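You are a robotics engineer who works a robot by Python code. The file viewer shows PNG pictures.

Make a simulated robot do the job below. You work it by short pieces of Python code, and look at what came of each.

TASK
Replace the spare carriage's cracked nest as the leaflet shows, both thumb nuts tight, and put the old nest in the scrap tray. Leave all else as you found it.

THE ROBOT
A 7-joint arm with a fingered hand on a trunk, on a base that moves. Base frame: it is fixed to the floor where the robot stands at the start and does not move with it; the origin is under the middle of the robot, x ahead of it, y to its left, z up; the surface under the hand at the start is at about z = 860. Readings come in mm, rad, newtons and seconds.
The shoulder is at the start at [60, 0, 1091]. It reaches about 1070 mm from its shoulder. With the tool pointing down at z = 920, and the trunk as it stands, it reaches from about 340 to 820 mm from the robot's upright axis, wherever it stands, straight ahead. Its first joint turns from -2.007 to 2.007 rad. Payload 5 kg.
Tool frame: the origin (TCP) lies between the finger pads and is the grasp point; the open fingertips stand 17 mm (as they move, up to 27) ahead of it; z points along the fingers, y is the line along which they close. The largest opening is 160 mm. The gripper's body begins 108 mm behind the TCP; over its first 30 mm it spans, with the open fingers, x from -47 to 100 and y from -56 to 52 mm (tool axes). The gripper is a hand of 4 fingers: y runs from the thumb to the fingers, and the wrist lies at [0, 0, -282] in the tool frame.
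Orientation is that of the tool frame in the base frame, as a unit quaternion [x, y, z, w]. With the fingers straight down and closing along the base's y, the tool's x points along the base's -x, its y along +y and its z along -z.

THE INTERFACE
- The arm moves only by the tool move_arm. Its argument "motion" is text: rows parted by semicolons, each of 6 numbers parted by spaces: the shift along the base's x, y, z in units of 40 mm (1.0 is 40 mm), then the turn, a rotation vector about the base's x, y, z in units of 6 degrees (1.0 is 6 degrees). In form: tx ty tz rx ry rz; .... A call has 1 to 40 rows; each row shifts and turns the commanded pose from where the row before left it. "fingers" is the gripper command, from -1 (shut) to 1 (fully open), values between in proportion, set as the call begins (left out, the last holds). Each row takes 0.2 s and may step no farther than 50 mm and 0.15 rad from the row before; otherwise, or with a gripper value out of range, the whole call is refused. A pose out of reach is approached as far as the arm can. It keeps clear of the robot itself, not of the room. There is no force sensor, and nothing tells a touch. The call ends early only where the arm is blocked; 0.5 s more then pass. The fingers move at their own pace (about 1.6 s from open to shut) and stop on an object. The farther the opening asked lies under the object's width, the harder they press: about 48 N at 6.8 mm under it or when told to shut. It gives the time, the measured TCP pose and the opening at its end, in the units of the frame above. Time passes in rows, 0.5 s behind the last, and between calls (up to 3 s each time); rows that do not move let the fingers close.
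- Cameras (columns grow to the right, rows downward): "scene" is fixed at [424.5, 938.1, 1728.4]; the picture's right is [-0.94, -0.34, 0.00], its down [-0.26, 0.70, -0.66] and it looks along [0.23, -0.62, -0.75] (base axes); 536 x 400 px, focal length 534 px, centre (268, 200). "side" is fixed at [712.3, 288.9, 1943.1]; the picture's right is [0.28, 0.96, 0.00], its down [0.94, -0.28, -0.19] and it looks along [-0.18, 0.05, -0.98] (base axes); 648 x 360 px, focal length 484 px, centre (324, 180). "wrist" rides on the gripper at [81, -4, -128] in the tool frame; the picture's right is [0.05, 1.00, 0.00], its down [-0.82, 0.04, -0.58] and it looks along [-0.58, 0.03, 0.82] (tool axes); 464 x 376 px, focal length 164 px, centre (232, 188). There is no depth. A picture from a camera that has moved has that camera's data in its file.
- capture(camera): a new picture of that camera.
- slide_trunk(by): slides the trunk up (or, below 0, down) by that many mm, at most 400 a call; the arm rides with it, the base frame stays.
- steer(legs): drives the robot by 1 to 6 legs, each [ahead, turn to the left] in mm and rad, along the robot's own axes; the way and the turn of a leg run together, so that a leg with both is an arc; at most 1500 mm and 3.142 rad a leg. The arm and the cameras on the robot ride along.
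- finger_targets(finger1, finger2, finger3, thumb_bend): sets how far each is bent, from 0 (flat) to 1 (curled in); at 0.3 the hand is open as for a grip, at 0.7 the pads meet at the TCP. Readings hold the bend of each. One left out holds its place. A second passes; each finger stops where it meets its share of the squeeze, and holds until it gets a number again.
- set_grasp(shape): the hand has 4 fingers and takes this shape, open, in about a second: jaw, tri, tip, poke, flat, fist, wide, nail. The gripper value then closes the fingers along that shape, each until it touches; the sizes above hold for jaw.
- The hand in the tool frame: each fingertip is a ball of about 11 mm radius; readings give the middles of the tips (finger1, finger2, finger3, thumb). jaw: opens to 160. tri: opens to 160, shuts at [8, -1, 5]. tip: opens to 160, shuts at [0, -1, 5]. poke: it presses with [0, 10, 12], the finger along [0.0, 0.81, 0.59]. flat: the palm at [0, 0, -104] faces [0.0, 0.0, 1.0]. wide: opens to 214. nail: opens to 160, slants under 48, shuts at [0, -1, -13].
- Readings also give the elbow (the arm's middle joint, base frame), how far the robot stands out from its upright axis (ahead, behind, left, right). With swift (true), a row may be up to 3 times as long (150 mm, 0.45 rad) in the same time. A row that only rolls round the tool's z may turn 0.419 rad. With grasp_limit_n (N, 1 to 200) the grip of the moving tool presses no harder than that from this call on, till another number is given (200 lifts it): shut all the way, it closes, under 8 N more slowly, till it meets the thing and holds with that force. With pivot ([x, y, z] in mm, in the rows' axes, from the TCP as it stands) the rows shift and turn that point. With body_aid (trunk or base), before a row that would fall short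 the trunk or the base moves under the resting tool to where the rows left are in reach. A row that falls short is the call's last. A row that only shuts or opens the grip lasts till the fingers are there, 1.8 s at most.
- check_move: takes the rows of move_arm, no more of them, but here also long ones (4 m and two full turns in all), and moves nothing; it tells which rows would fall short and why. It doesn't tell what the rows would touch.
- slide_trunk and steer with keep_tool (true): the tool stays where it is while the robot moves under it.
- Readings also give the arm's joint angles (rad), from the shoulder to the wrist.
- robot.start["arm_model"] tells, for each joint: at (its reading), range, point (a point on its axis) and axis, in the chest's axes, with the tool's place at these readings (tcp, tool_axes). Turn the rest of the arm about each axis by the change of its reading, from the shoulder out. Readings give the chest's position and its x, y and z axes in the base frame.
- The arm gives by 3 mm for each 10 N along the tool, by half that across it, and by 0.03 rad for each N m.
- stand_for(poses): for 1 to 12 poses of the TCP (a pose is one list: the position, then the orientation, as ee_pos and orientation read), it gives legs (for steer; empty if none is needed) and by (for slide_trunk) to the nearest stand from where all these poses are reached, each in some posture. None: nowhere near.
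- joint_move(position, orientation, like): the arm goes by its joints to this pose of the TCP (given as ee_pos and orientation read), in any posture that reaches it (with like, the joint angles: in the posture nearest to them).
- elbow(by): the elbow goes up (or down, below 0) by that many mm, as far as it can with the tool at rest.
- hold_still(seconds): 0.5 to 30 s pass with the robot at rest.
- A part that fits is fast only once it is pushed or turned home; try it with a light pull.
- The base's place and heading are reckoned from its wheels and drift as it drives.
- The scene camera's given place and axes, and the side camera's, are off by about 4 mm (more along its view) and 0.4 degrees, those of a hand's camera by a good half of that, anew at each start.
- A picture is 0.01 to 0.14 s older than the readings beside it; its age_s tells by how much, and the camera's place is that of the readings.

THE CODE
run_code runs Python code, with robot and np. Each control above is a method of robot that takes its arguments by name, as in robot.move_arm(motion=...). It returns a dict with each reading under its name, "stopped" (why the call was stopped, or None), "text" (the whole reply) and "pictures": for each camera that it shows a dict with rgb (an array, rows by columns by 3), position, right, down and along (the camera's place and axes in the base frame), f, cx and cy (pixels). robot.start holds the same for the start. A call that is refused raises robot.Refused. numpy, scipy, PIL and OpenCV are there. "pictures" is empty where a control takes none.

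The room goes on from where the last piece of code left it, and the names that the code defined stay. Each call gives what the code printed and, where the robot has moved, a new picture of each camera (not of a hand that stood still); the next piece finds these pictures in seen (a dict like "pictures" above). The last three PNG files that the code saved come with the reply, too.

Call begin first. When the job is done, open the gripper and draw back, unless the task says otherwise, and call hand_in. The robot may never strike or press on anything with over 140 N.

Request:
begin()

```text
The code runs in /workdir/runs/start0.
time_s: 0.0
ee_pos: [540.8, 81.1, 1103.8]
orientation: [0.0, 1.0, 0.0, 0.0]
opening: 160.1
shape: jaw
bend: [0.3, 0.3, 0.3, 0.3]
fingertips: [[29.8, 89.7, 7.1], [0.3, 90.4, 7.0], [-29.6, 89.7, 6.0], [0.5, -91.7, 4.7]]
joint angles: [-0.131, 0.159, 0.04, 1.719, -0.443, 1.503, -1.834]
elbow: [159.2, 11.3, 1467.2]
trunk travel left (down, up): [-700.0, 290.0]
robot x, y, heading: [3.7, -1.9, 0.001]
stands out: [595.0, 302.0, 345.0, 345.0]
chest position: [-0.1, 0.1, 1091.0]
chest axes: [[1.0, 0.0, 0.0], [0.0, 1.0, -0.0001], [0.0, 0.0001, 1.0]]
at 0 s; pictures: scene, wrist, side
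```

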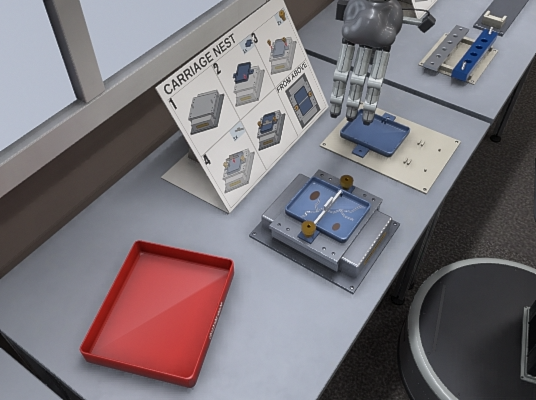

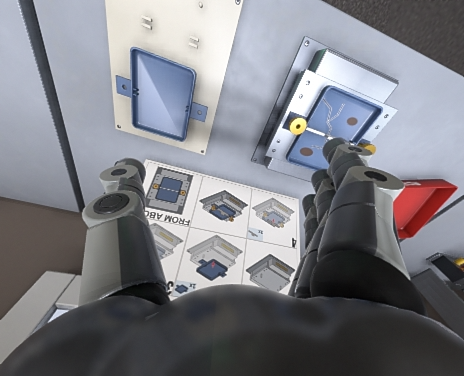

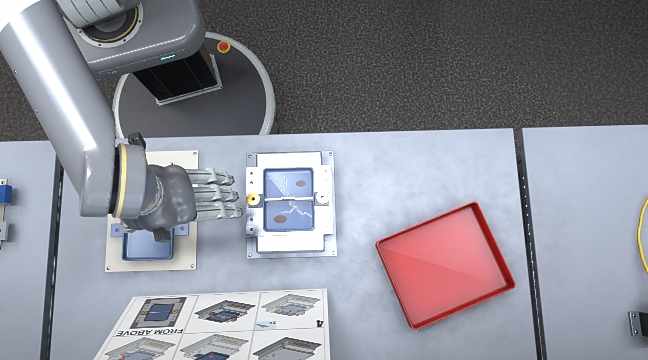

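```python
from PIL import Image
import os
print(robot.start.keys())
print(robot.start['arm_model'])
def up(a, box=None, s=3, name='z.png'):
    im=Image.fromarray(a)
    if box: im=im.crop(box)
    im=im.resize((int(im.width*s),int(im.height*s)),Image.LANCZOS); im.save(name); return im
P=robot.start['pictures']
for k,v in P.items(): print(k,{a:b for a,b in v.items() if a!='rgb'})
up(P['scene']['rgb'],(145,0,335,220),5,'a.png')
up(P['scene']['rgb'],(235,90,475,300),5,'b.png')
up(P['side']['rgb'],(90,130,350,360),4,'c.png')
```

```text
dict_keys(['stopped', 'text', 'time_s', 'ee_pos', 'orientation', 'opening', 'shape', 'bend', 'fingertips', 'joint angles', 'elbow', 'trunk travel left (down, up)', 'robot x, y, heading', 'stands out', 'chest position', 'chest axes', 'pictures', 'arm_model'])
{'at': [-0.1316, 0.15795, 0.03979, 1.71932, -0.44349, 1.50203, -1.83486], 'range': [[-1.95477, 1.95477], [-0.31416, 2.70526], [-2.56563, 2.56563], [0.03491, 2.56563], [-2.86234, 2.86234], [-2.86234, 2.86234], [-3.00197, 3.00197]], 'point': [[60.0, -0.1, -99.9], [60.0, -0.1, 0.1], [78.1, 2.3, 114.7], [158.8, 14.5, 375.9], [288.7, 37.0, 375.7], [539.8, 80.8, 295.1], [539.8, 80.8, 225.1]], 'axis': [[0.0, 0.0001, -1.0], [-0.1312, 0.9914, 0.0001], [0.1559, 0.0206, 0.9876], [-0.1701, 0.9854, 0.0063], [0.9392, 0.164, -0.3016], [0.226, 0.8359, -0.5001], [0.0001, 0.0, -1.0]], 'slides': [False, False, False, False, False, False, False], 'tcp': [539.8, 80.8, 13.3], 'tool_axes': [[-1.0, -0.0001, -0.0001], [-0.0001, 1.0, 0.0], [0.0001, 0.0, -1.0]]}
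scene {'position': array([ 424.5,  938.1, 1728.4]), 'right': array([-0.9396, -0.3421,  0.    ]), 'down': array([-0.2559,  0.7027, -0.6639]), 'along': array([ 0.2271, -0.6238, -0.7479]), 'f': 534.5, 'cx': 268.0, 'cy': 200.0, 'age_s': 0.021}
wrist {'position': array([ 458.5,   76.5, 1232.7]), 'right': array([-5.190e-02,  9.987e-01, -2.000e-04]), 'down': array([0.8145, 0.0424, 0.5786]), 'along': array([ 0.5778,  0.0298, -0.8156]), 'f': 164.1, 'cx': 232.0, 'cy': 188.0, 'age_s': 0.056}
side {'position': array([ 712.3,  288.9, 1943.1]), 'right': array([0.2839, 0.9588, 0.    ]), 'down': array([ 0.9422, -0.279 , -0.1858]), 'along': array([-0.1782,  0.0528, -0.9826]), 'f': 483.9, 'cx': 324.0, 'cy': 180.0, 'age_s': 0.038}
at 0 s; pictures: a.png, b.png, c.png
```

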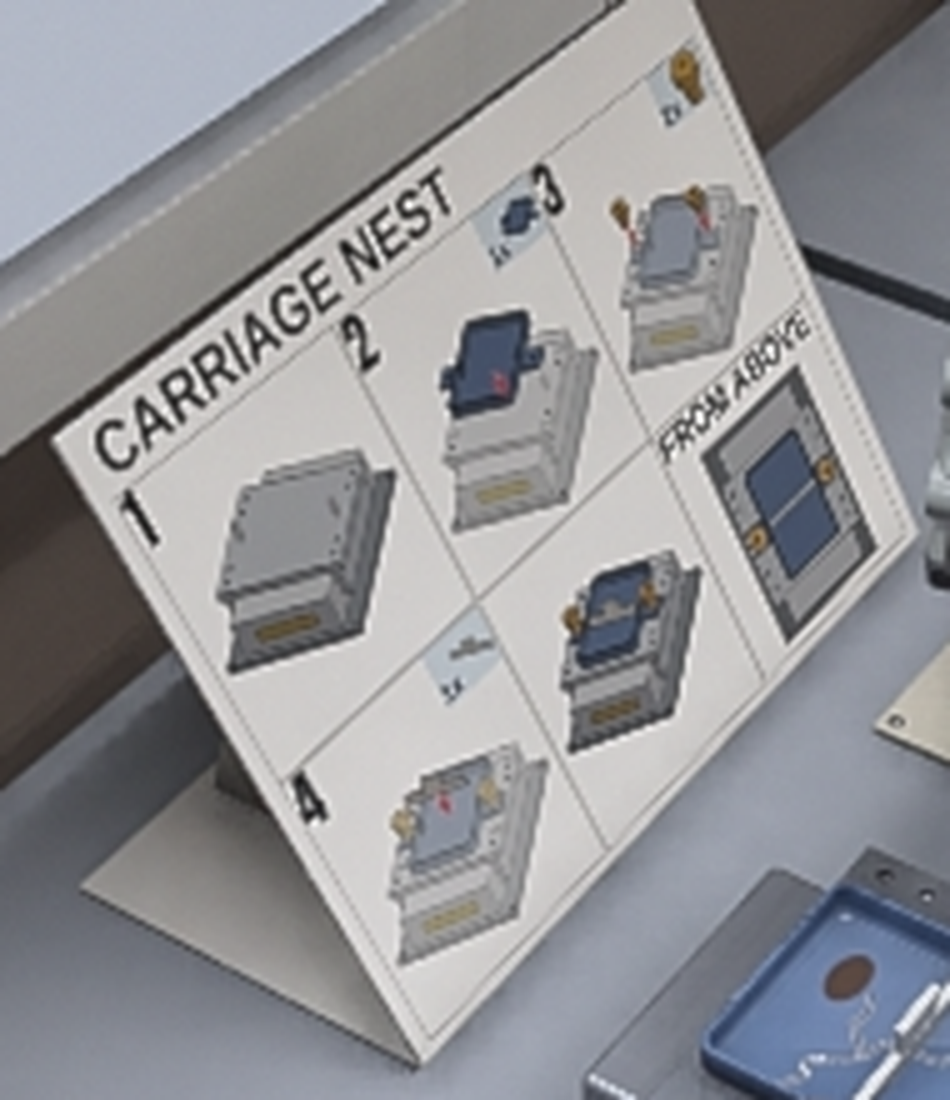

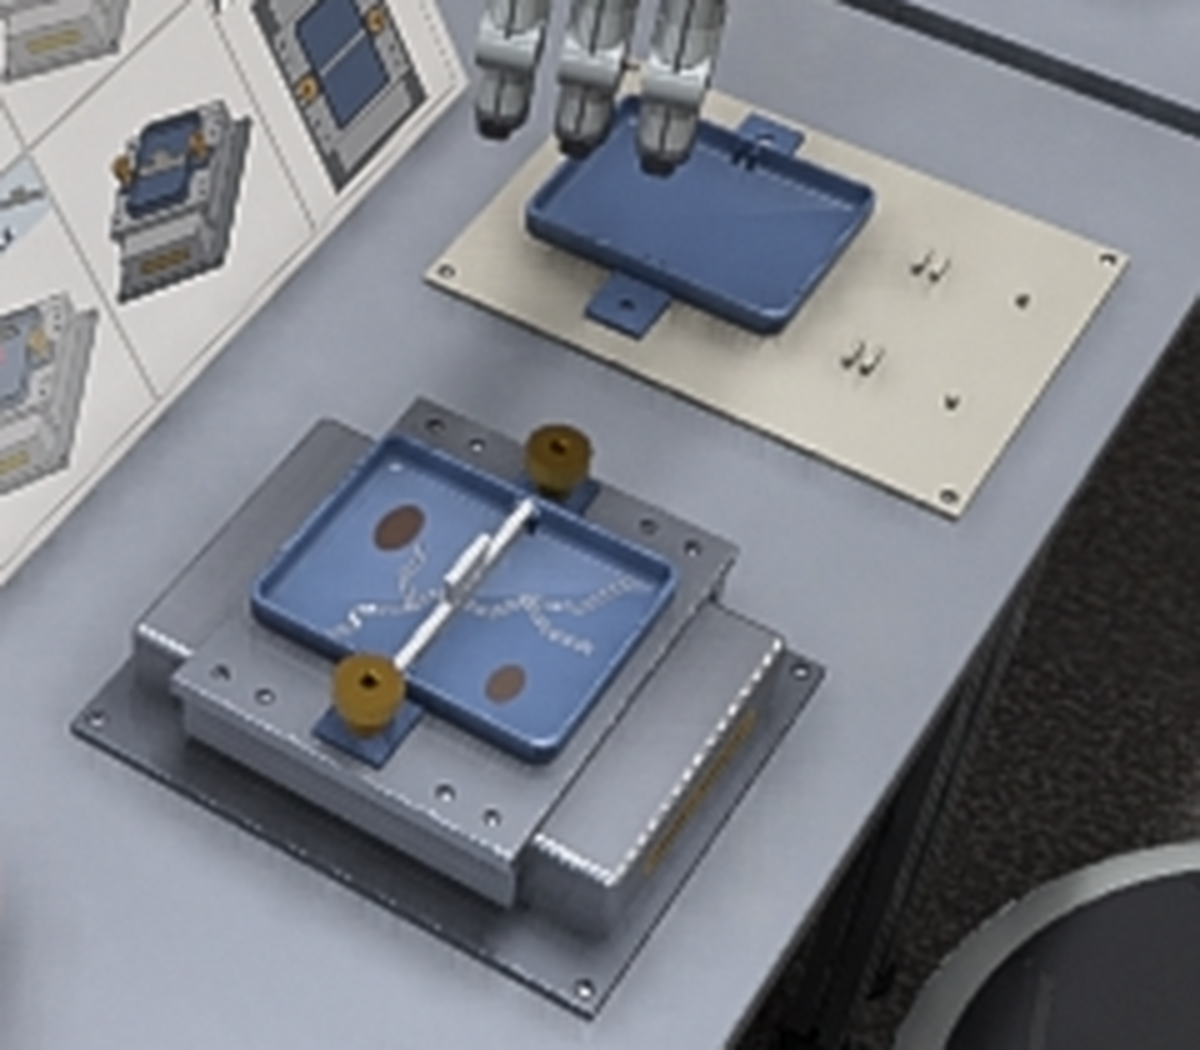

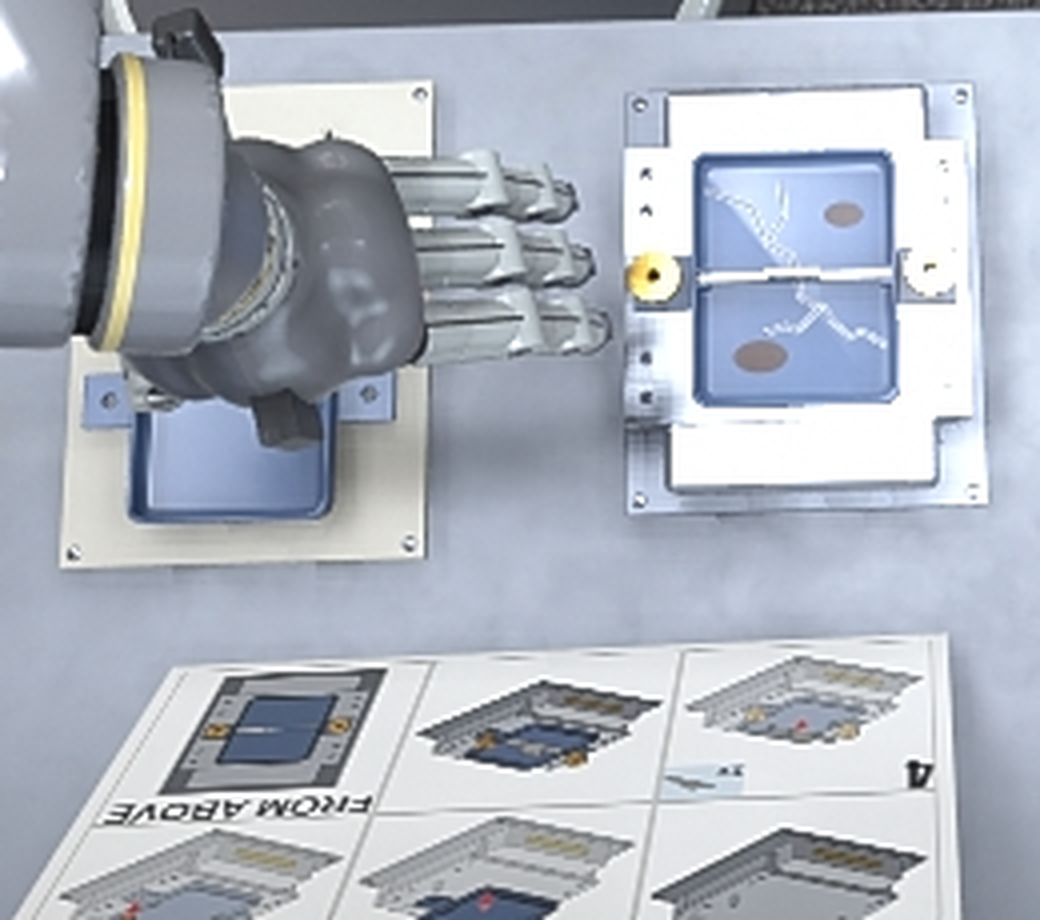

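```python
from scipy.spatial.transform import Rotation as R
import cv2
np.set_printoptions(precision=2,suppress=True,linewidth=160)
def ray(c,u,v):
    d=c['along']+c['right']*(u-c['cx'])/c['f']+c['down']*(v-c['cy'])/c['f']; return np.array(c['position'],float),d/np.linalg.norm(d)
def onz(c,u,v,z):
    o,d=ray(c,u,v); return o+d*(z-o[2])/d[2]
def proj(c,p):
    q=np.array(p,float)-c['position']; w=q@c['along']; return np.stack([c['cx']+c['f']*(q@c['right'])/w,c['cy']+c['f']*(q@c['down'])/w],-1)
def tri(obs):
    A=np.zeros((3,3));b=np.zeros(3);rs=[]
    for c,u,v in obs:
        o,d=ray(c,u,v);M=np.eye(3)-np.outer(d,d);A+=M;b+=M@o;rs.append((o,M))
    p=np.linalg.solve(A,b);return p,[round(float(np.linalg.norm(M@(p-o))),1) for o,M in rs]
S,W,D=P['scene'],P['wrist'],P['side']
print('nutR',tri([(S,235+558/5,90+447/5),(D,90+653/4,130+275/4),(W,298,127)]))
print('nutL',tri([(S,235+368/5,90+682/5),(D,90+929/4,130+268/4)]))
print('plate corners',tri([(S,235+585/5,90+989/5),(D,90+962/4,130+97/4)]),tri([(S,235+801/5,90+671/5),(D,90+640/4,130+104/4)]),tri([(S,235+97/5,90+719/5),(D,90+975/4,130+492/4)]))
print('new nest holes',tri([(S,235+626/5,90+305/5),(D,90+369/4,130+394/4),(W,199,113)]),tri([(S,235+766/5,90+139/5),(D,90+109/4,130+400/4),(W,123,86)]))
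print('board',tri([(S,235+948/5,90+496/5),(D,90+420/4,130+94/4)]),tri([(S,235+446/5,90+271/5),(D,90+409/4,130+544/4)]))
for u,v in [(376,243),(476,202),(515,287),(413,329)]: print('tray',onz(D,u,v,890))
for u,v in [(134,297),(327,289)]: print('leaflet',onz(D,u,v,860))
print(tri([(S,145+420/5,1068/5),(D,327,289)]))
```

```text
nutR (array([528.87, 189.36, 955.28]), [1.8, 1.6, 2.0])
nutL (array([566.3 , 328.42, 954.58]), [0.0, 0.0])
plate corners (array([463.42, 377.03, 871.88]), [1.7, 1.7]) (array([416.8 , 200.77, 875.78]), [1.3, 1.3]) (array([679.49, 320.4 , 872.98]), [0.7, 0.7])
new nest holes (array([532.71,  14.45, 877.1 ]), [2.0, 2.5, 3.1]) (array([ 494.93, -121.62,  880.22]), [2.5, 3.0, 4.6])
board (array([375.87,  82.75, 876.54]), [1.4, 1.4]) (array([619.46,  17.97, 876.52]), [0.4, 0.4])
tray [686.12 413.91 890.  ]
tray [663.22 651.56 890.  ]
tray [858.58 669.07 890.  ]
tray [878.53 433.97 890.  ]
leaflet [ 647.09 -123.38  860.  ]
leaflet [750.14 284.56 860.  ]
(array([749.82, 284.58, 868.06]), [0.0, 0.0])
at 0 s; pictures: none, as the robot has not moved
```

```python
def onplane(c,u,v,p0,n):
    o,d=ray(c,u,v); return o+d*((np.array(p0)-o)@n)/(d@n)
n=np.array([.245,.969,0])
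print(onplane(S,145+52/5,438/5,[749.8,284.6,868],n))
st={'r':robot.start}
def pose(r=None):
    r=r or st['r']; return np.array(r['ee_pos'],float),R.from_quat(r['orientation'])
DOWN=R.from_quat([0,1,0,0])
def ori(yaw=0,tilt=0,roll=0):
    # yaw about base z (deg); tilt about tool y, roll about tool x
    return R.from_euler('z',yaw,degrees=True)*DOWN*R.from_euler('y',tilt,degrees=True)*R.from_euler('x',roll,degrees=True)
cmd={'p':pose()[0],'R':pose()[1]}
def rows_to(p0,R0,p1,R1,step=30,astep=7):
    dp=np.array(p1,float)-p0; rv=(R1*R0.inv()).as_rotvec()
    n=max(1,int(np.ceil(max(np.linalg.norm(dp)/step,np.degrees(np.linalg.norm(rv))/astep)-1e-9)))
    return [np.r_[dp/n/40,np.degrees(rv)/n/6]]*n
def fmt(rows): return '; '.join(' '.join('%.5f'%x for x in r) for r in rows)
def show(r):
    p,Rr=pose(r)
    print('t',r['time_s'],'pos',p,'err',p-cmd['p'],'rot err',np.degrees((Rr*cmd['R'].inv()).as_rotvec()),'open',r['opening'],'stopped',r['stopped'])
def go(p=None,Rr=None,step=30,astep=7,quiet=False,**kw):
    p=cmd['p'] if p is None else np.array(p,float); Rr=cmd['R'] if Rr is None else Rr
    rows=rows_to(cmd['p'],cmd['R'],p,Rr,step,astep)
    for i in range(0,len(rows),40):
        r=robot.move_arm(motion=fmt(rows[i:i+40]),**kw); st['r']=r
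        if r['stopped']: break
    cmd['p']=p.copy();cmd['R']=Rr
    if not quiet or r['stopped']: show(r)
    if r['stopped']:
        print(r['text']); cmd['p'],cmd['R']=pose(r); raise RuntimeError('stopped')
    return r
def chk(p,Rr):
    r=robot.check_move(motion=fmt(rows_to(cmd['p'],cmd['R'],p,Rr,45,8))); print(r['text'])
def cap(c):
    r=robot.capture(camera=c); return r['pictures'][c]
print(ori(-15,-20).as_matrix(), ori(-15,20).as_matrix())
chk([650,120,1080],ori(-15,-15))
```

```text
[ 897.41  247.28 1127.66]
[[-0.91  0.26  0.33]
 [ 0.24  0.97 -0.09]
 [-0.34  0.   -0.94]] [[-0.91  0.26 -0.33]
 [ 0.24  0.97  0.09]
 [ 0.34  0.   -0.94]]
every row is in reach
fingertips at the last pose, as now bent (base frame): [[646.0, 214.0, 1066.0], [674.0, 206.0, 1074.0], [702.0, 199.0, 1082.0], [626.0, 31.0, 1077.0]]
at 0 s; pictures: scene, wrist, side
```

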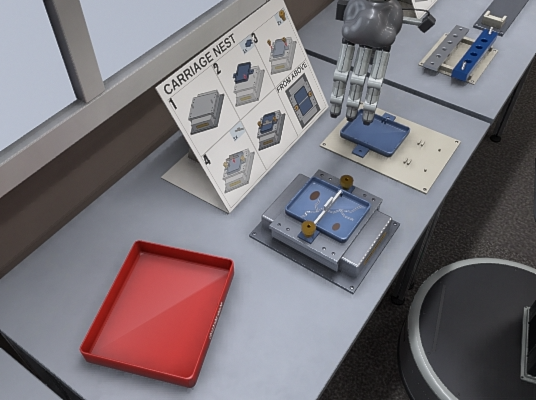

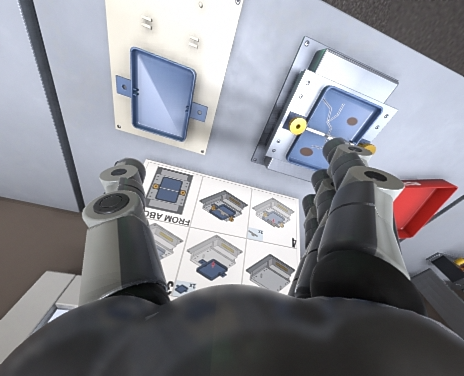

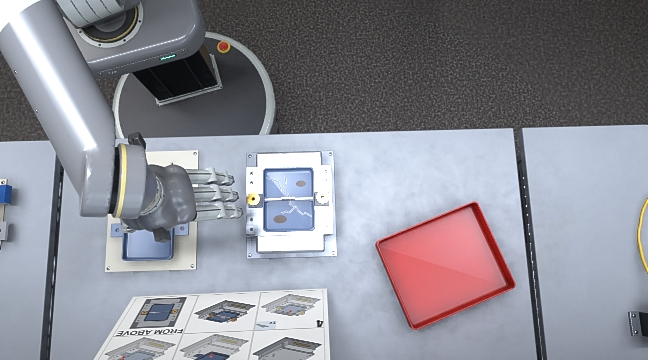

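```python
CAMT=np.array([81,-4,-128.])
Rl=ori(-14,-25); nl=np.array([-.84,.21,.5]); cl=np.array([772,61,998.])
campos=cl+nl*240+np.array([.48,-.12,.866])*30
p=campos-Rl.apply(CAMT); print(p,[(p+Rl.apply(t)-cl)@nl for t in ([-50,100,17],[-50,-100,17])])
r=go(p,Rl)
w=r['pictures']['wrist']
up(np.ascontiguousarray(w['rgb'][::-1,::-1]),(70,70,400,330),4,'a.png')
```

```text
[ 709.49   80.83 1062.2 ] [np.float64(46.23861452782537), np.float64(46.129072484977705)]
t 1.7 pos [ 707.3   80.5 1064.2] err [-2.19 -0.33  2.  ] rot err [-0.05  0.35  0.1 ] open 160.1 stopped None
Traceback (most recent call last):
  File "code4", line 7, in <module>
    w=r['pictures']['wrist']
      ~~~~~~~~~~~~~^^^^^^^^^
KeyError: 'wrist'
at 2 s; pictures: scene, wrist, side
```

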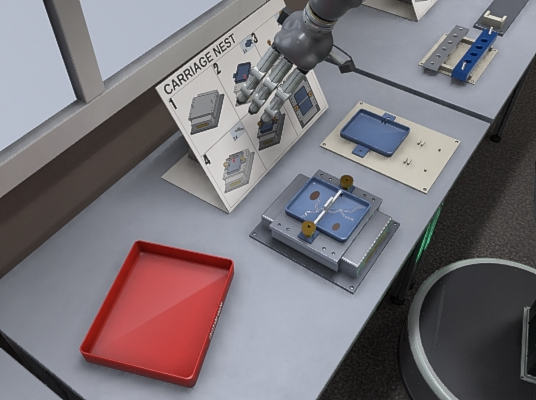

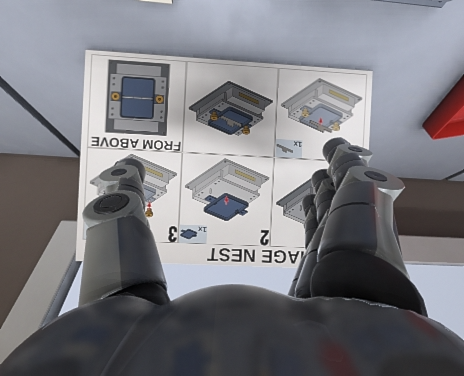

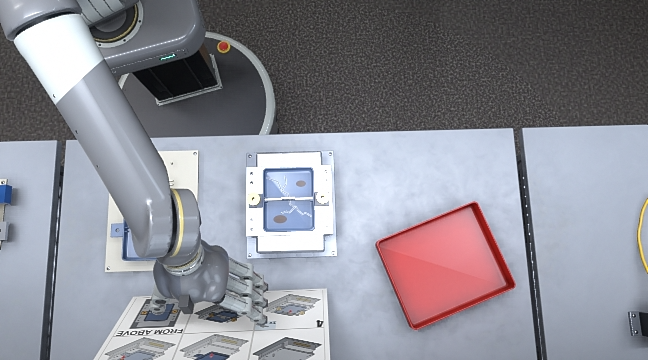

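```python
w=seen['wrist']
up(np.ascontiguousarray(w['rgb'][::-1,::-1]),(85,100,395,330),4,'a.png')
r=go(cmd['p']+np.array([.48,-.12,.866])*115+np.array([-.245,-.969,0])*25)
w=cap('wrist')
up(np.ascontiguousarray(w['rgb'][::-1,::-1]),(45,160,375,376),4,'b.png')
```

```text
t 3.0 pos [ 757.8   44.  1161.2] err [-0.76  1.19 -0.59] rot err [-0.    0.23  0.35] open 160.1 stopped None
at 3 s; pictures: scene, wrist, side, a.png, b.png
```

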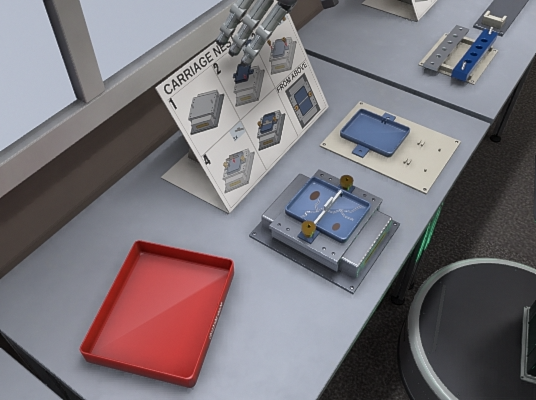

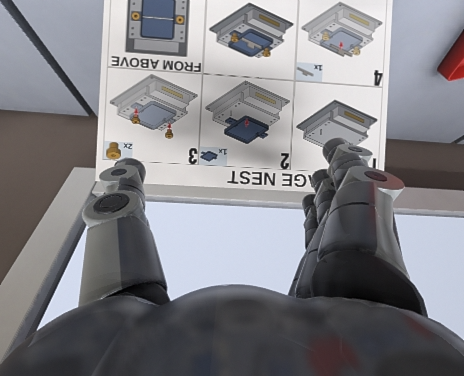

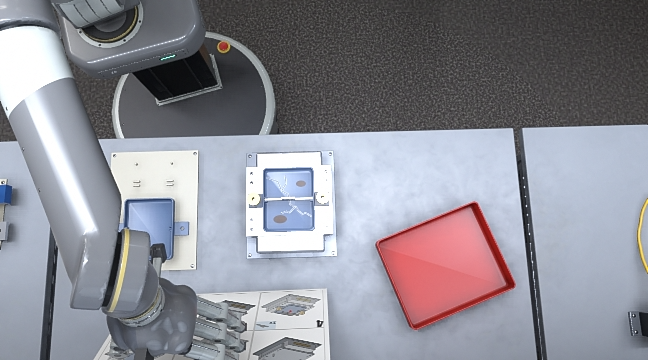

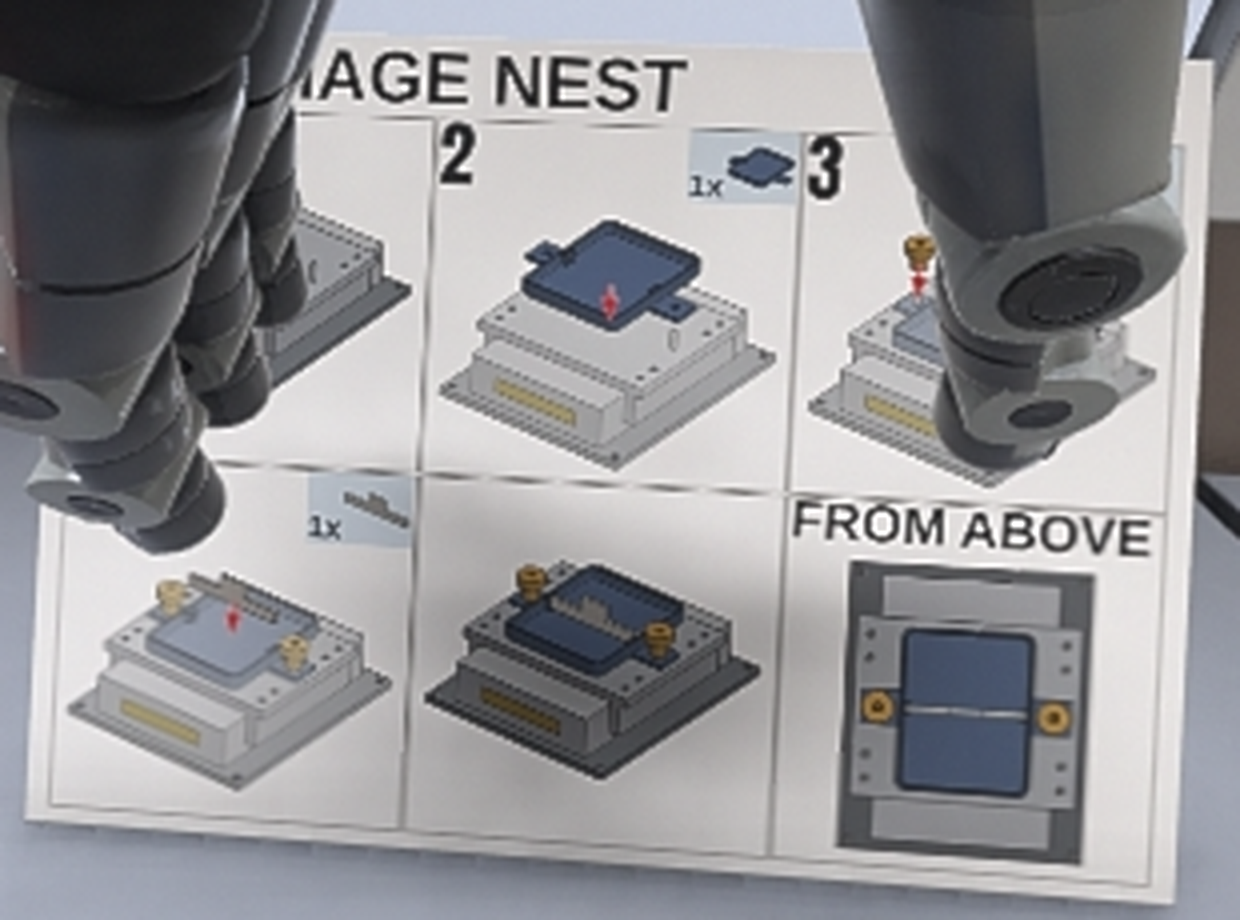

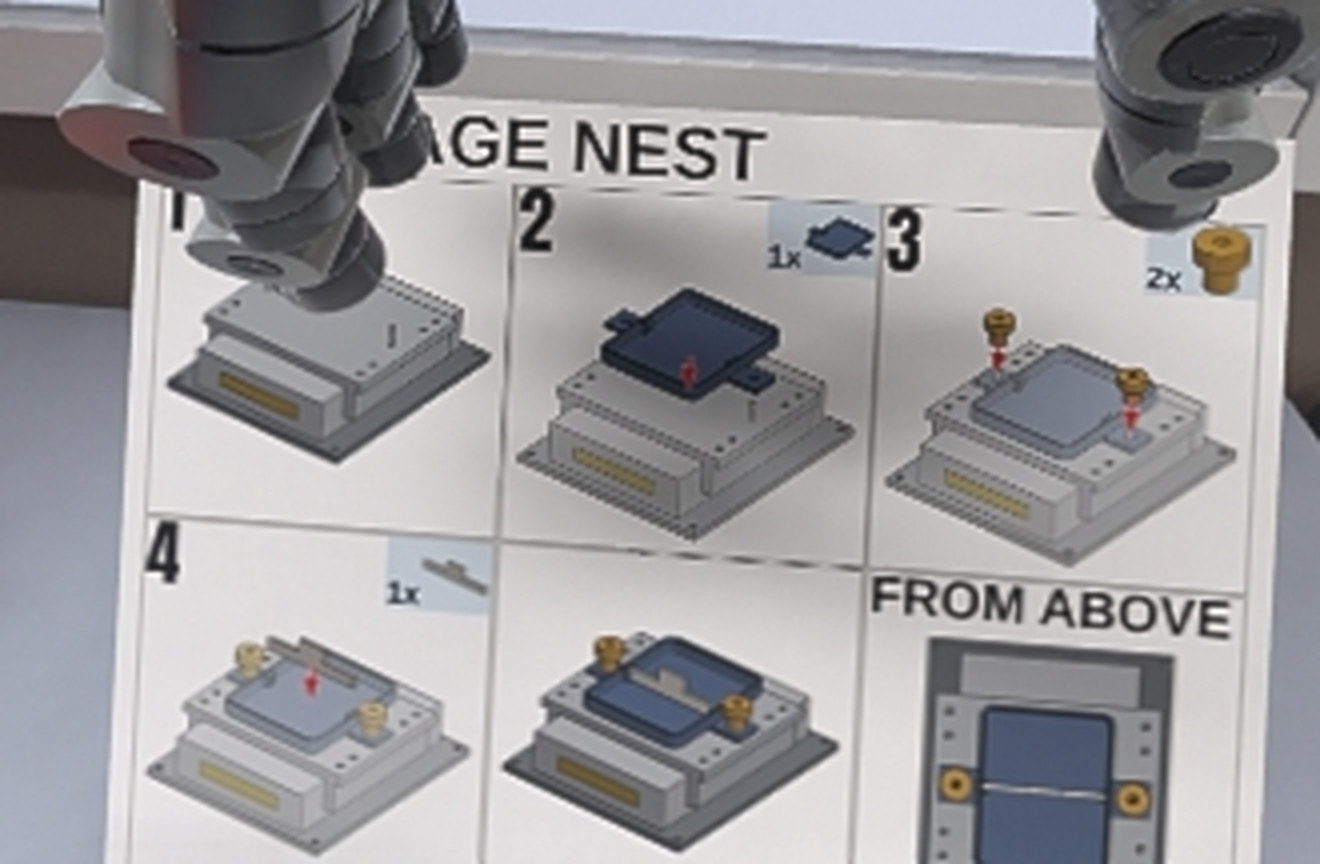

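```python
ex=np.array([np.cos(np.radians(-15)),np.sin(np.radians(-15)),0]); ey=np.array([-ex[1],ex[0],0]); ez=np.array([0,0,1.])
C0=np.array([547.6,259,0])
go([600,200,1120],ori(-15))
V={}
go(C0+ex*30+ez*1000); V['c1']=cap('wrist')
go(C0-ex*50+ez*1000); V['c2']=cap('wrist')
up(V['c1']['rgb'],(100,0,364,220),4.5,'a.png');up(V['c2']['rgb'],(100,60,364,280),4.5,'b.png')
```

```text
t 5.0 pos [ 597.3  197.1 1121.1] err [-2.7 -2.9  1.1] rot err [-0.16 -0.33  0.05] open 160.1 stopped None
t 6.4 pos [ 576.4  250.3 1001. ] err [-0.18 -0.94  1.  ] rot err [-0.26 -0.2  -0.06] open 160.1 stopped None
t 7.4 pos [ 499.4  272.5 1000.6] err [0.1  0.56 0.6 ] rot err [-0.04 -0.34  0.05] open 160.1 stopped None
at 7 s; pictures: scene, wrist, side, a.png, b.png
```

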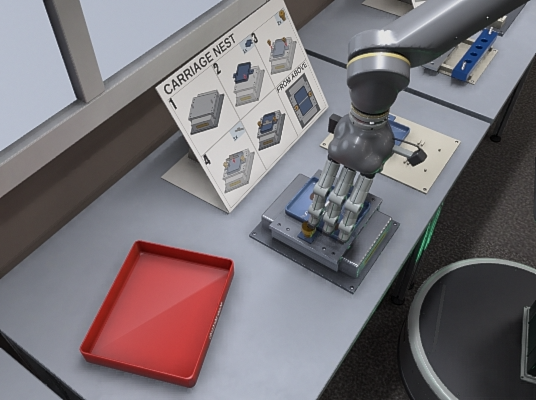

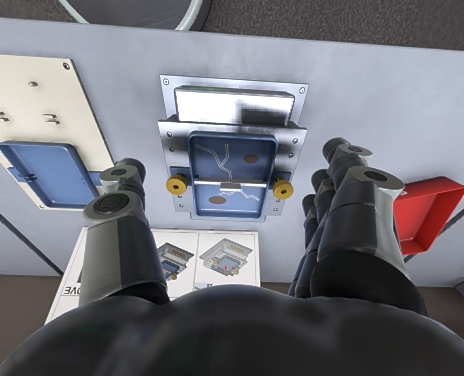

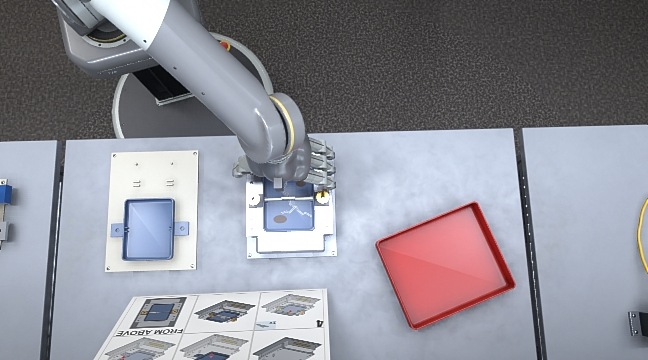

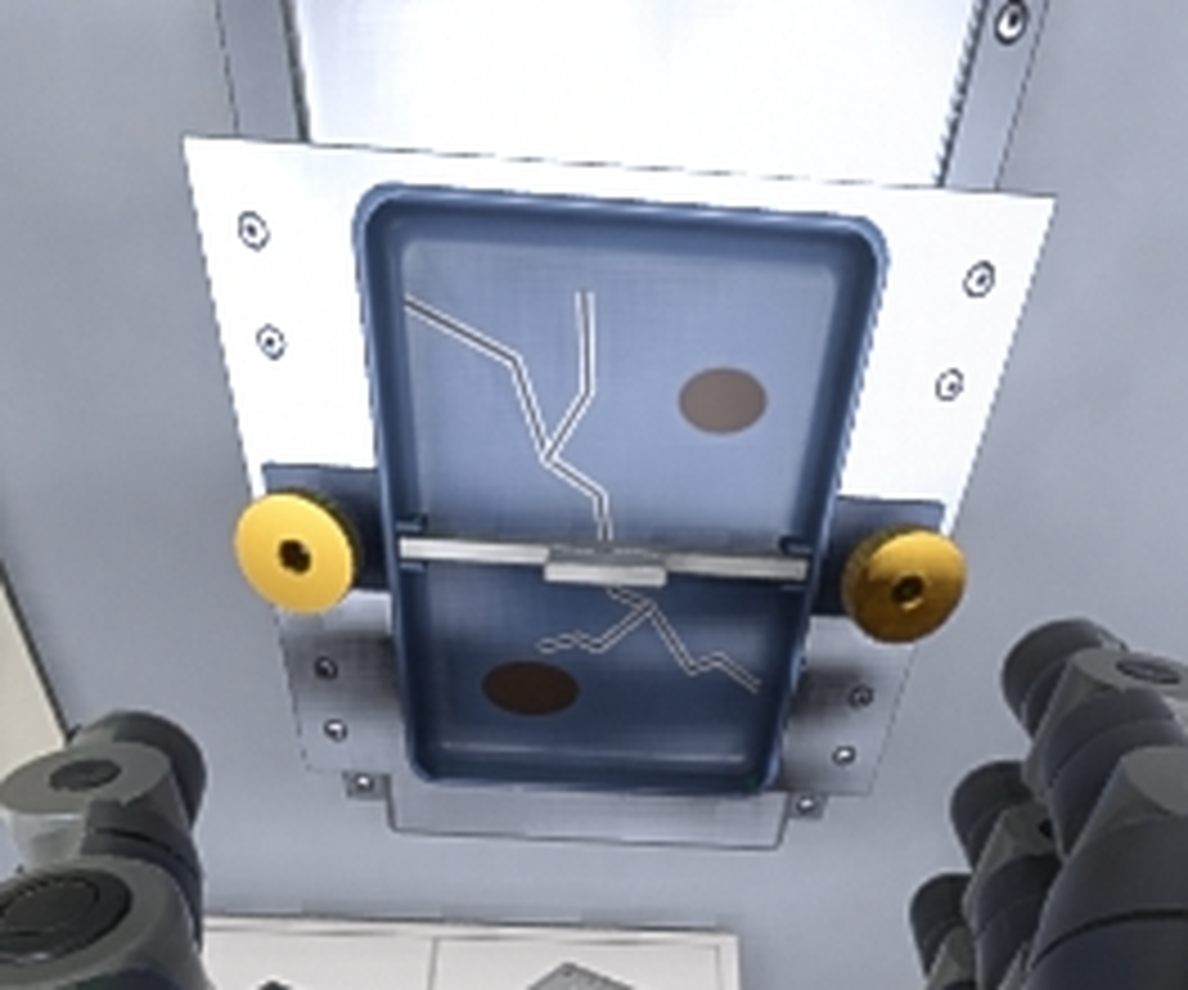

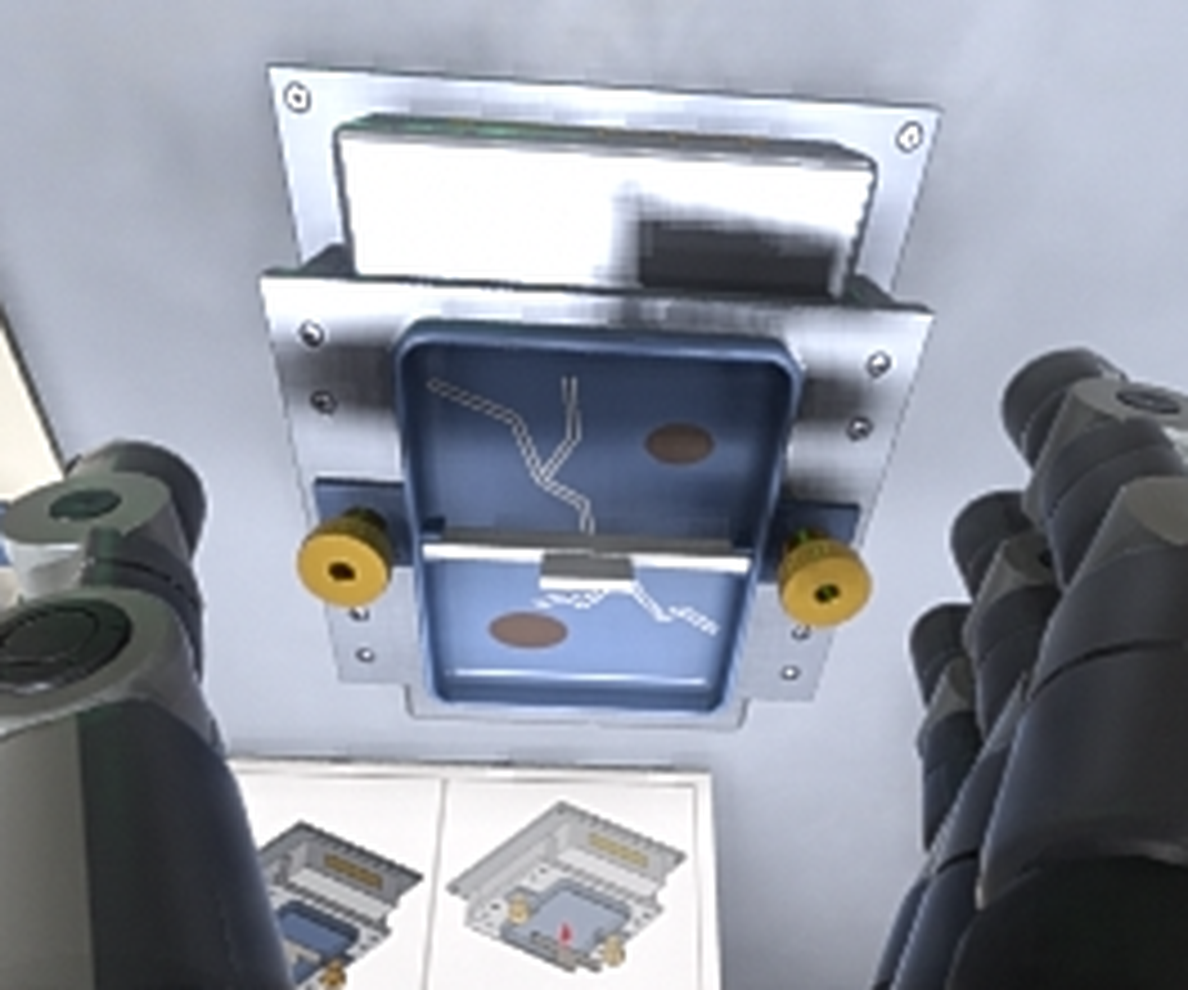

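```python
import pickle
def view(name):
    c=cap('wrist'); c=dict(c); c['tp'],c['tR']=pose(); V[name]=c; return c
def yawvec(y): return np.array([np.cos(np.radians(y)),np.sin(np.radians(y)),0])
print(st['r']['joint angles'])
for k,(yaw,off,z) in enumerate([(-15,0,990),(30,10,1000),(-60,10,1000),(-105,20,1000),(-105,-40,1000),(-150,10,1000),(-195,30,1000),(-195,-40,1000)]):
    r=go(C0+yawvec(yaw)*off+ez*z,ori(yaw)); print(r['joint angles'],r['elbow'])
    view('k%d'%k)
ims=[V['k%d'%k]['rgb'] for k in range(8)]
Image.fromarray(np.vstack([np.hstack(ims[:3]),np.hstack(ims[3:6]),np.hstack(ims[6:8]+[ims[0]*0])])).save('a.png')
```

```text
[-0.438, 0.312, 0.141, 1.791, -0.393, 1.218, -1.042]
t 8.2 pos [545.9 257.7 989.5] err [-1.7 -1.3 -0.5] rot err [-0.13 -0.1   0.05] open 160.1 stopped None
[-0.391, 0.41, 0.124, 1.679, -0.403, 1.244, -1.119] [234.0, 77.5, 1430.9]
t 10.0 pos [ 554.9  263.7 1002.1] err [-1.36 -0.3   2.1 ] rot err [-0.05 -0.25  0.38] open 160.1 stopped None
[-0.309, 0.426, 0.234, 1.632, -0.469, 1.288, -1.885] [244.9, 68.9, 1429.2]
t 13.0 pos [ 549.9  248.2 1000.3] err [-2.7  -2.14  0.3 ] rot err [-0.26  0.02  0.25] open 160.1 stopped None
[-0.496, 0.394, -0.031, 1.669, -0.344, 1.274, -0.421] [226.2, 85.7, 1433.2]
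t 14.8 pos [539.7 239.4 999.3] err [-2.72 -0.28 -0.7 ] rot err [-0.25 -0.05 -0.11] open 160.1 stopped None
[-0.595, 0.363, -0.166, 1.719, -0.283, 1.251, 0.328] [207.9, 94.4, 1437.0]
t 15.7 pos [ 555.4  297.4 1000.3] err [-2.55 -0.24  0.3 ] rot err [-0.32  0.04 -0.11] open 160.1 stopped None
[-0.648, 0.464, -0.141, 1.566, -0.305, 1.319, 0.384] [231.0, 122.6, 1417.3]
t 17.5 pos [ 538.6  255.  1000.5] err [-0.34  1.    0.5 ] rot err [ 0.36 -0.02  0.02] open 160.1 stopped None
[-0.752, 0.386, -0.333, 1.705, -0.204, 1.262, 1.07] [203.8, 113.3, 1432.0]
t 19.4 pos [ 517.3  265.6 1000.7] err [-1.32 -1.16  0.7 ] rot err [0.26 0.2  0.18] open 160.1 stopped None
[-0.904, 0.377, -0.471, 1.742, -0.154, 1.258, 1.85] [184.2, 126.9, 1437.0]
t 20.5 pos [ 585.2  246.6 1001.2] err [-1.04 -2.05  1.2 ] rot err [0.16 0.33 0.3 ] open 160.1 stopped None
[-0.777, 0.506, -0.464, 1.553, -0.134, 1.349, 1.707] [231.2, 140.1, 1411.6]
at 20 s; pictures: scene, wrist, side, a.png
```

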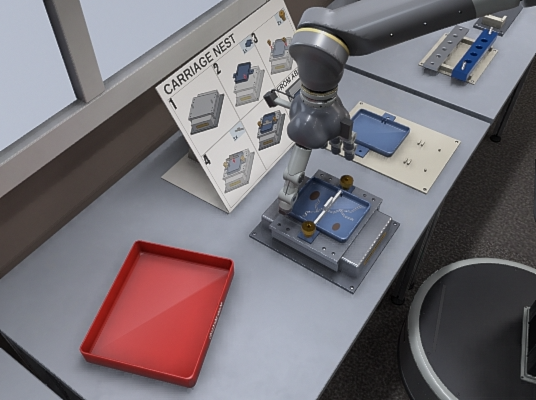

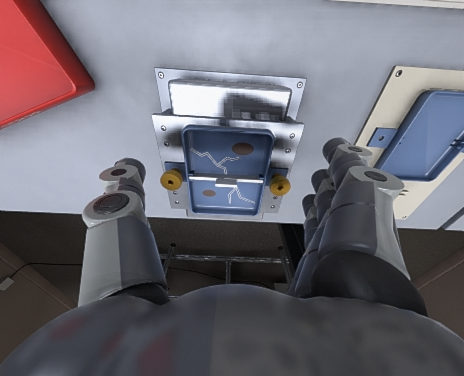

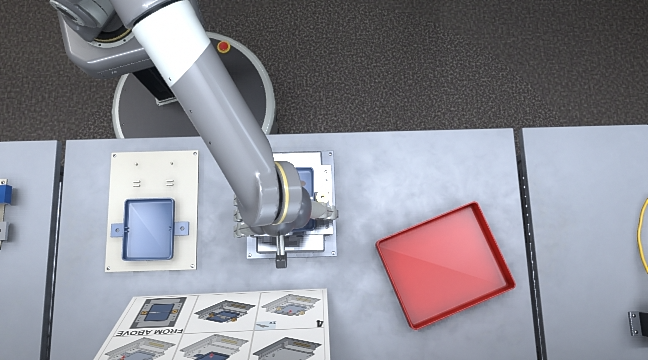

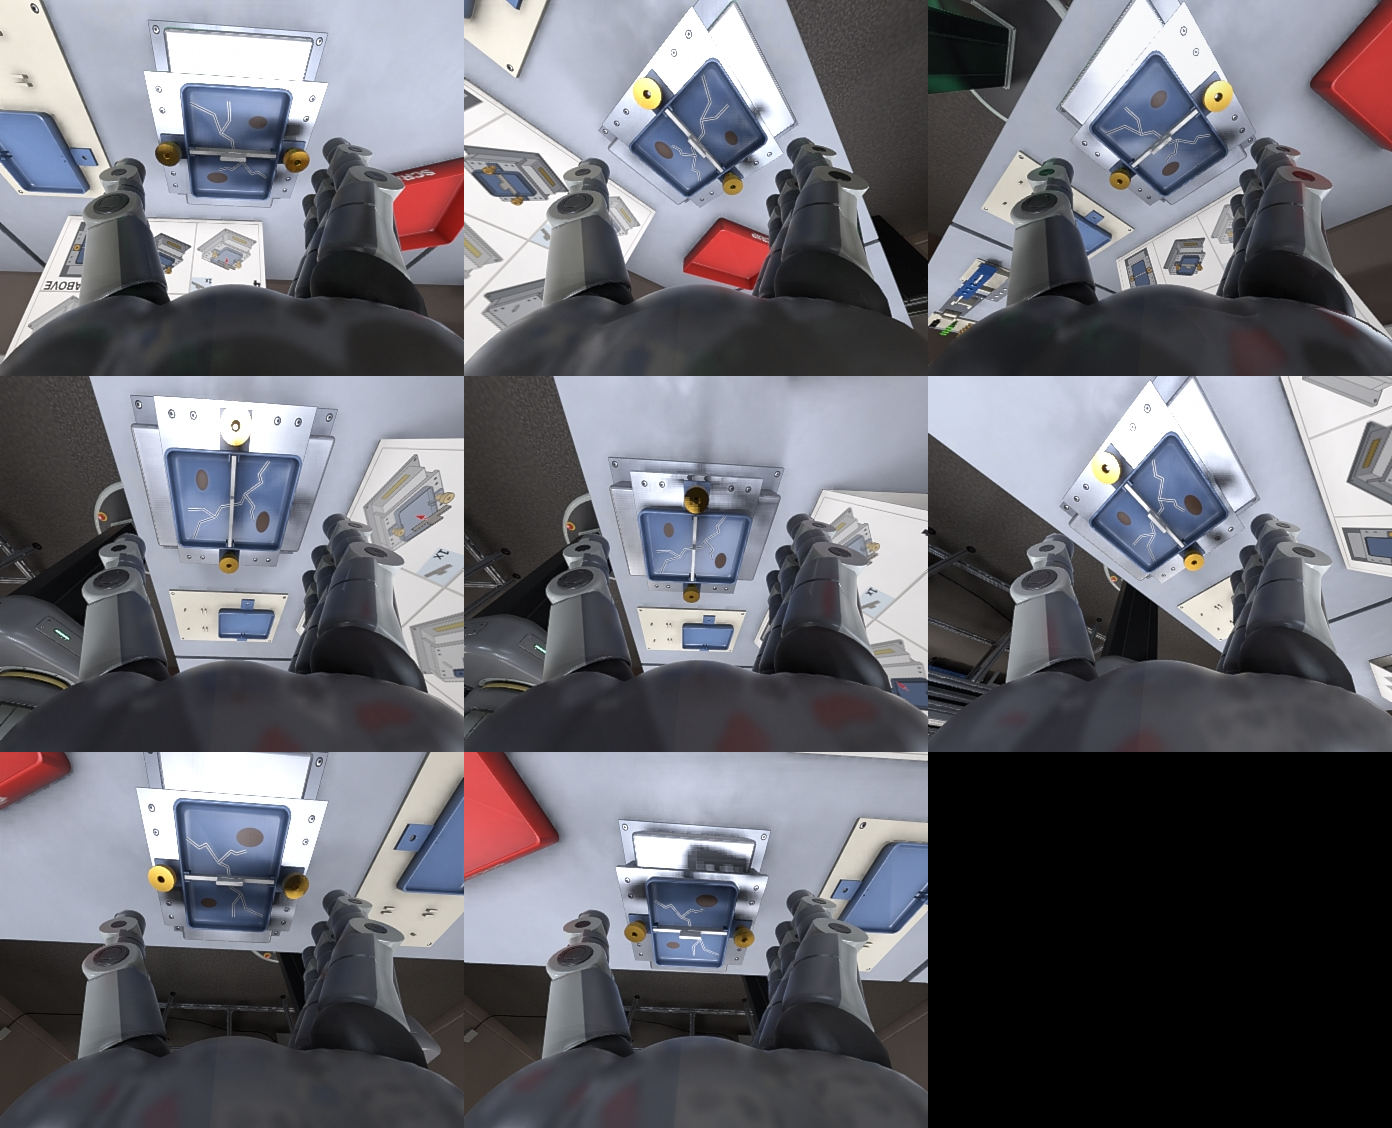

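```python
a=[(253,230),(271,342),(325,667),(336,730),(979,279),(949,385),(861,695),(845,755),(722,401),(531,688),(295,552),(905,586),(185,137),(1056,199),(546,572),(666,578),(263,463),(945,503)]
b=[(312,332),(322,401),(359,613),(366,654),(879,363),(859,427),(801,632),(790,672),(679,443),(528,630),(343,569),(825,591),(260,278),(936,314),(541,582),(634,587),(314,482),(859,507)]
F=[]
def loc(p): q=np.array(p)-C0; return np.array([q@ex,q@ey,p[2]])
def wor(x,y,z): return C0+ex*x+ey*y+ez*z
for (u1,v1),(u2,v2) in zip(a,b):
    p,e=tri([(V['c1'],100+u1/4.5,v1/4.5),(V['c2'],100+u2/4.5,60+v2/4.5)]); F.append(p); print(loc(p),e)
def ortho(c,cen,hx,hy,s=4,ax=None,ay=None):
    # image columns along -ey (robot's right), rows along -ex (toward the robot)
    ax=ex if ax is None else ax; ay=ey if ay is None else ay
    jj,ii=np.meshgrid((np.arange(int(2*hy*s))+.5)/s-hy,(np.arange(int(2*hx*s))+.5)/s-hx)
    pts=np.array(cen)[None,None]-jj[...,None]*ay-ii[...,None]*ax
    uv=proj(c,pts).astype(np.float32)-.5
    return cv2.remap(c['rgb'],uv[...,0],uv[...,1],cv2.INTER_CUBIC)
zz=np.mean([f[2] for f in F[:8]])
ims=[ortho(V[k],wor(0,0,zz),90,105,2.2) for k in ['c1','k0','k1','k2','k3','k4','k5','k6','k7']]
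Image.fromarray(np.vstack([np.hstack(ims[:3]),np.hstack(ims[3:6]),np.hstack(ims[6:9])])).save('a.png')
```

```text
[-63.34 -78.18 926.36] [0.2, 0.2]
[-43.76 -78.25 927.1 ] [0.4, 0.4]
[ 32.17 -77.26 929.82] [0.1, 0.1]
[ 53.02 -78.01 927.63] [0.2, 0.2]
[-62.89  78.52 926.29] [0.4, 0.4]
[-43.23  78.48 925.62] [0.2, 0.2]
[ 33.11  76.79 929.11] [0.2, 0.2]
[ 53.35  77.4  927.96] [0.2, 0.2]
[-37.75  25.11 930.93] [0.1, 0.1]
[ 34.13 -18.8  932.95] [0.1, 0.1]
[ -6.12 -69.62 957.24] [0.2, 0.2]
[ -5.61  68.79 957.11] [0.5, 0.5]
[-77.11 -88.73 927.12] [0.6, 0.6]
[-76.75  90.41 925.36] [0.5, 0.5]
[ -4.76 -13.43 957.65] [0.1, 0.1]
[ -5.07  13.49 958.57] [0.0, 0.0]
[-19.58 -83.31 931.64] [0.3, 0.3]
[-18.93  83.55 930.49] [0.1, 0.1]
at 20 s; pictures: a.png
```

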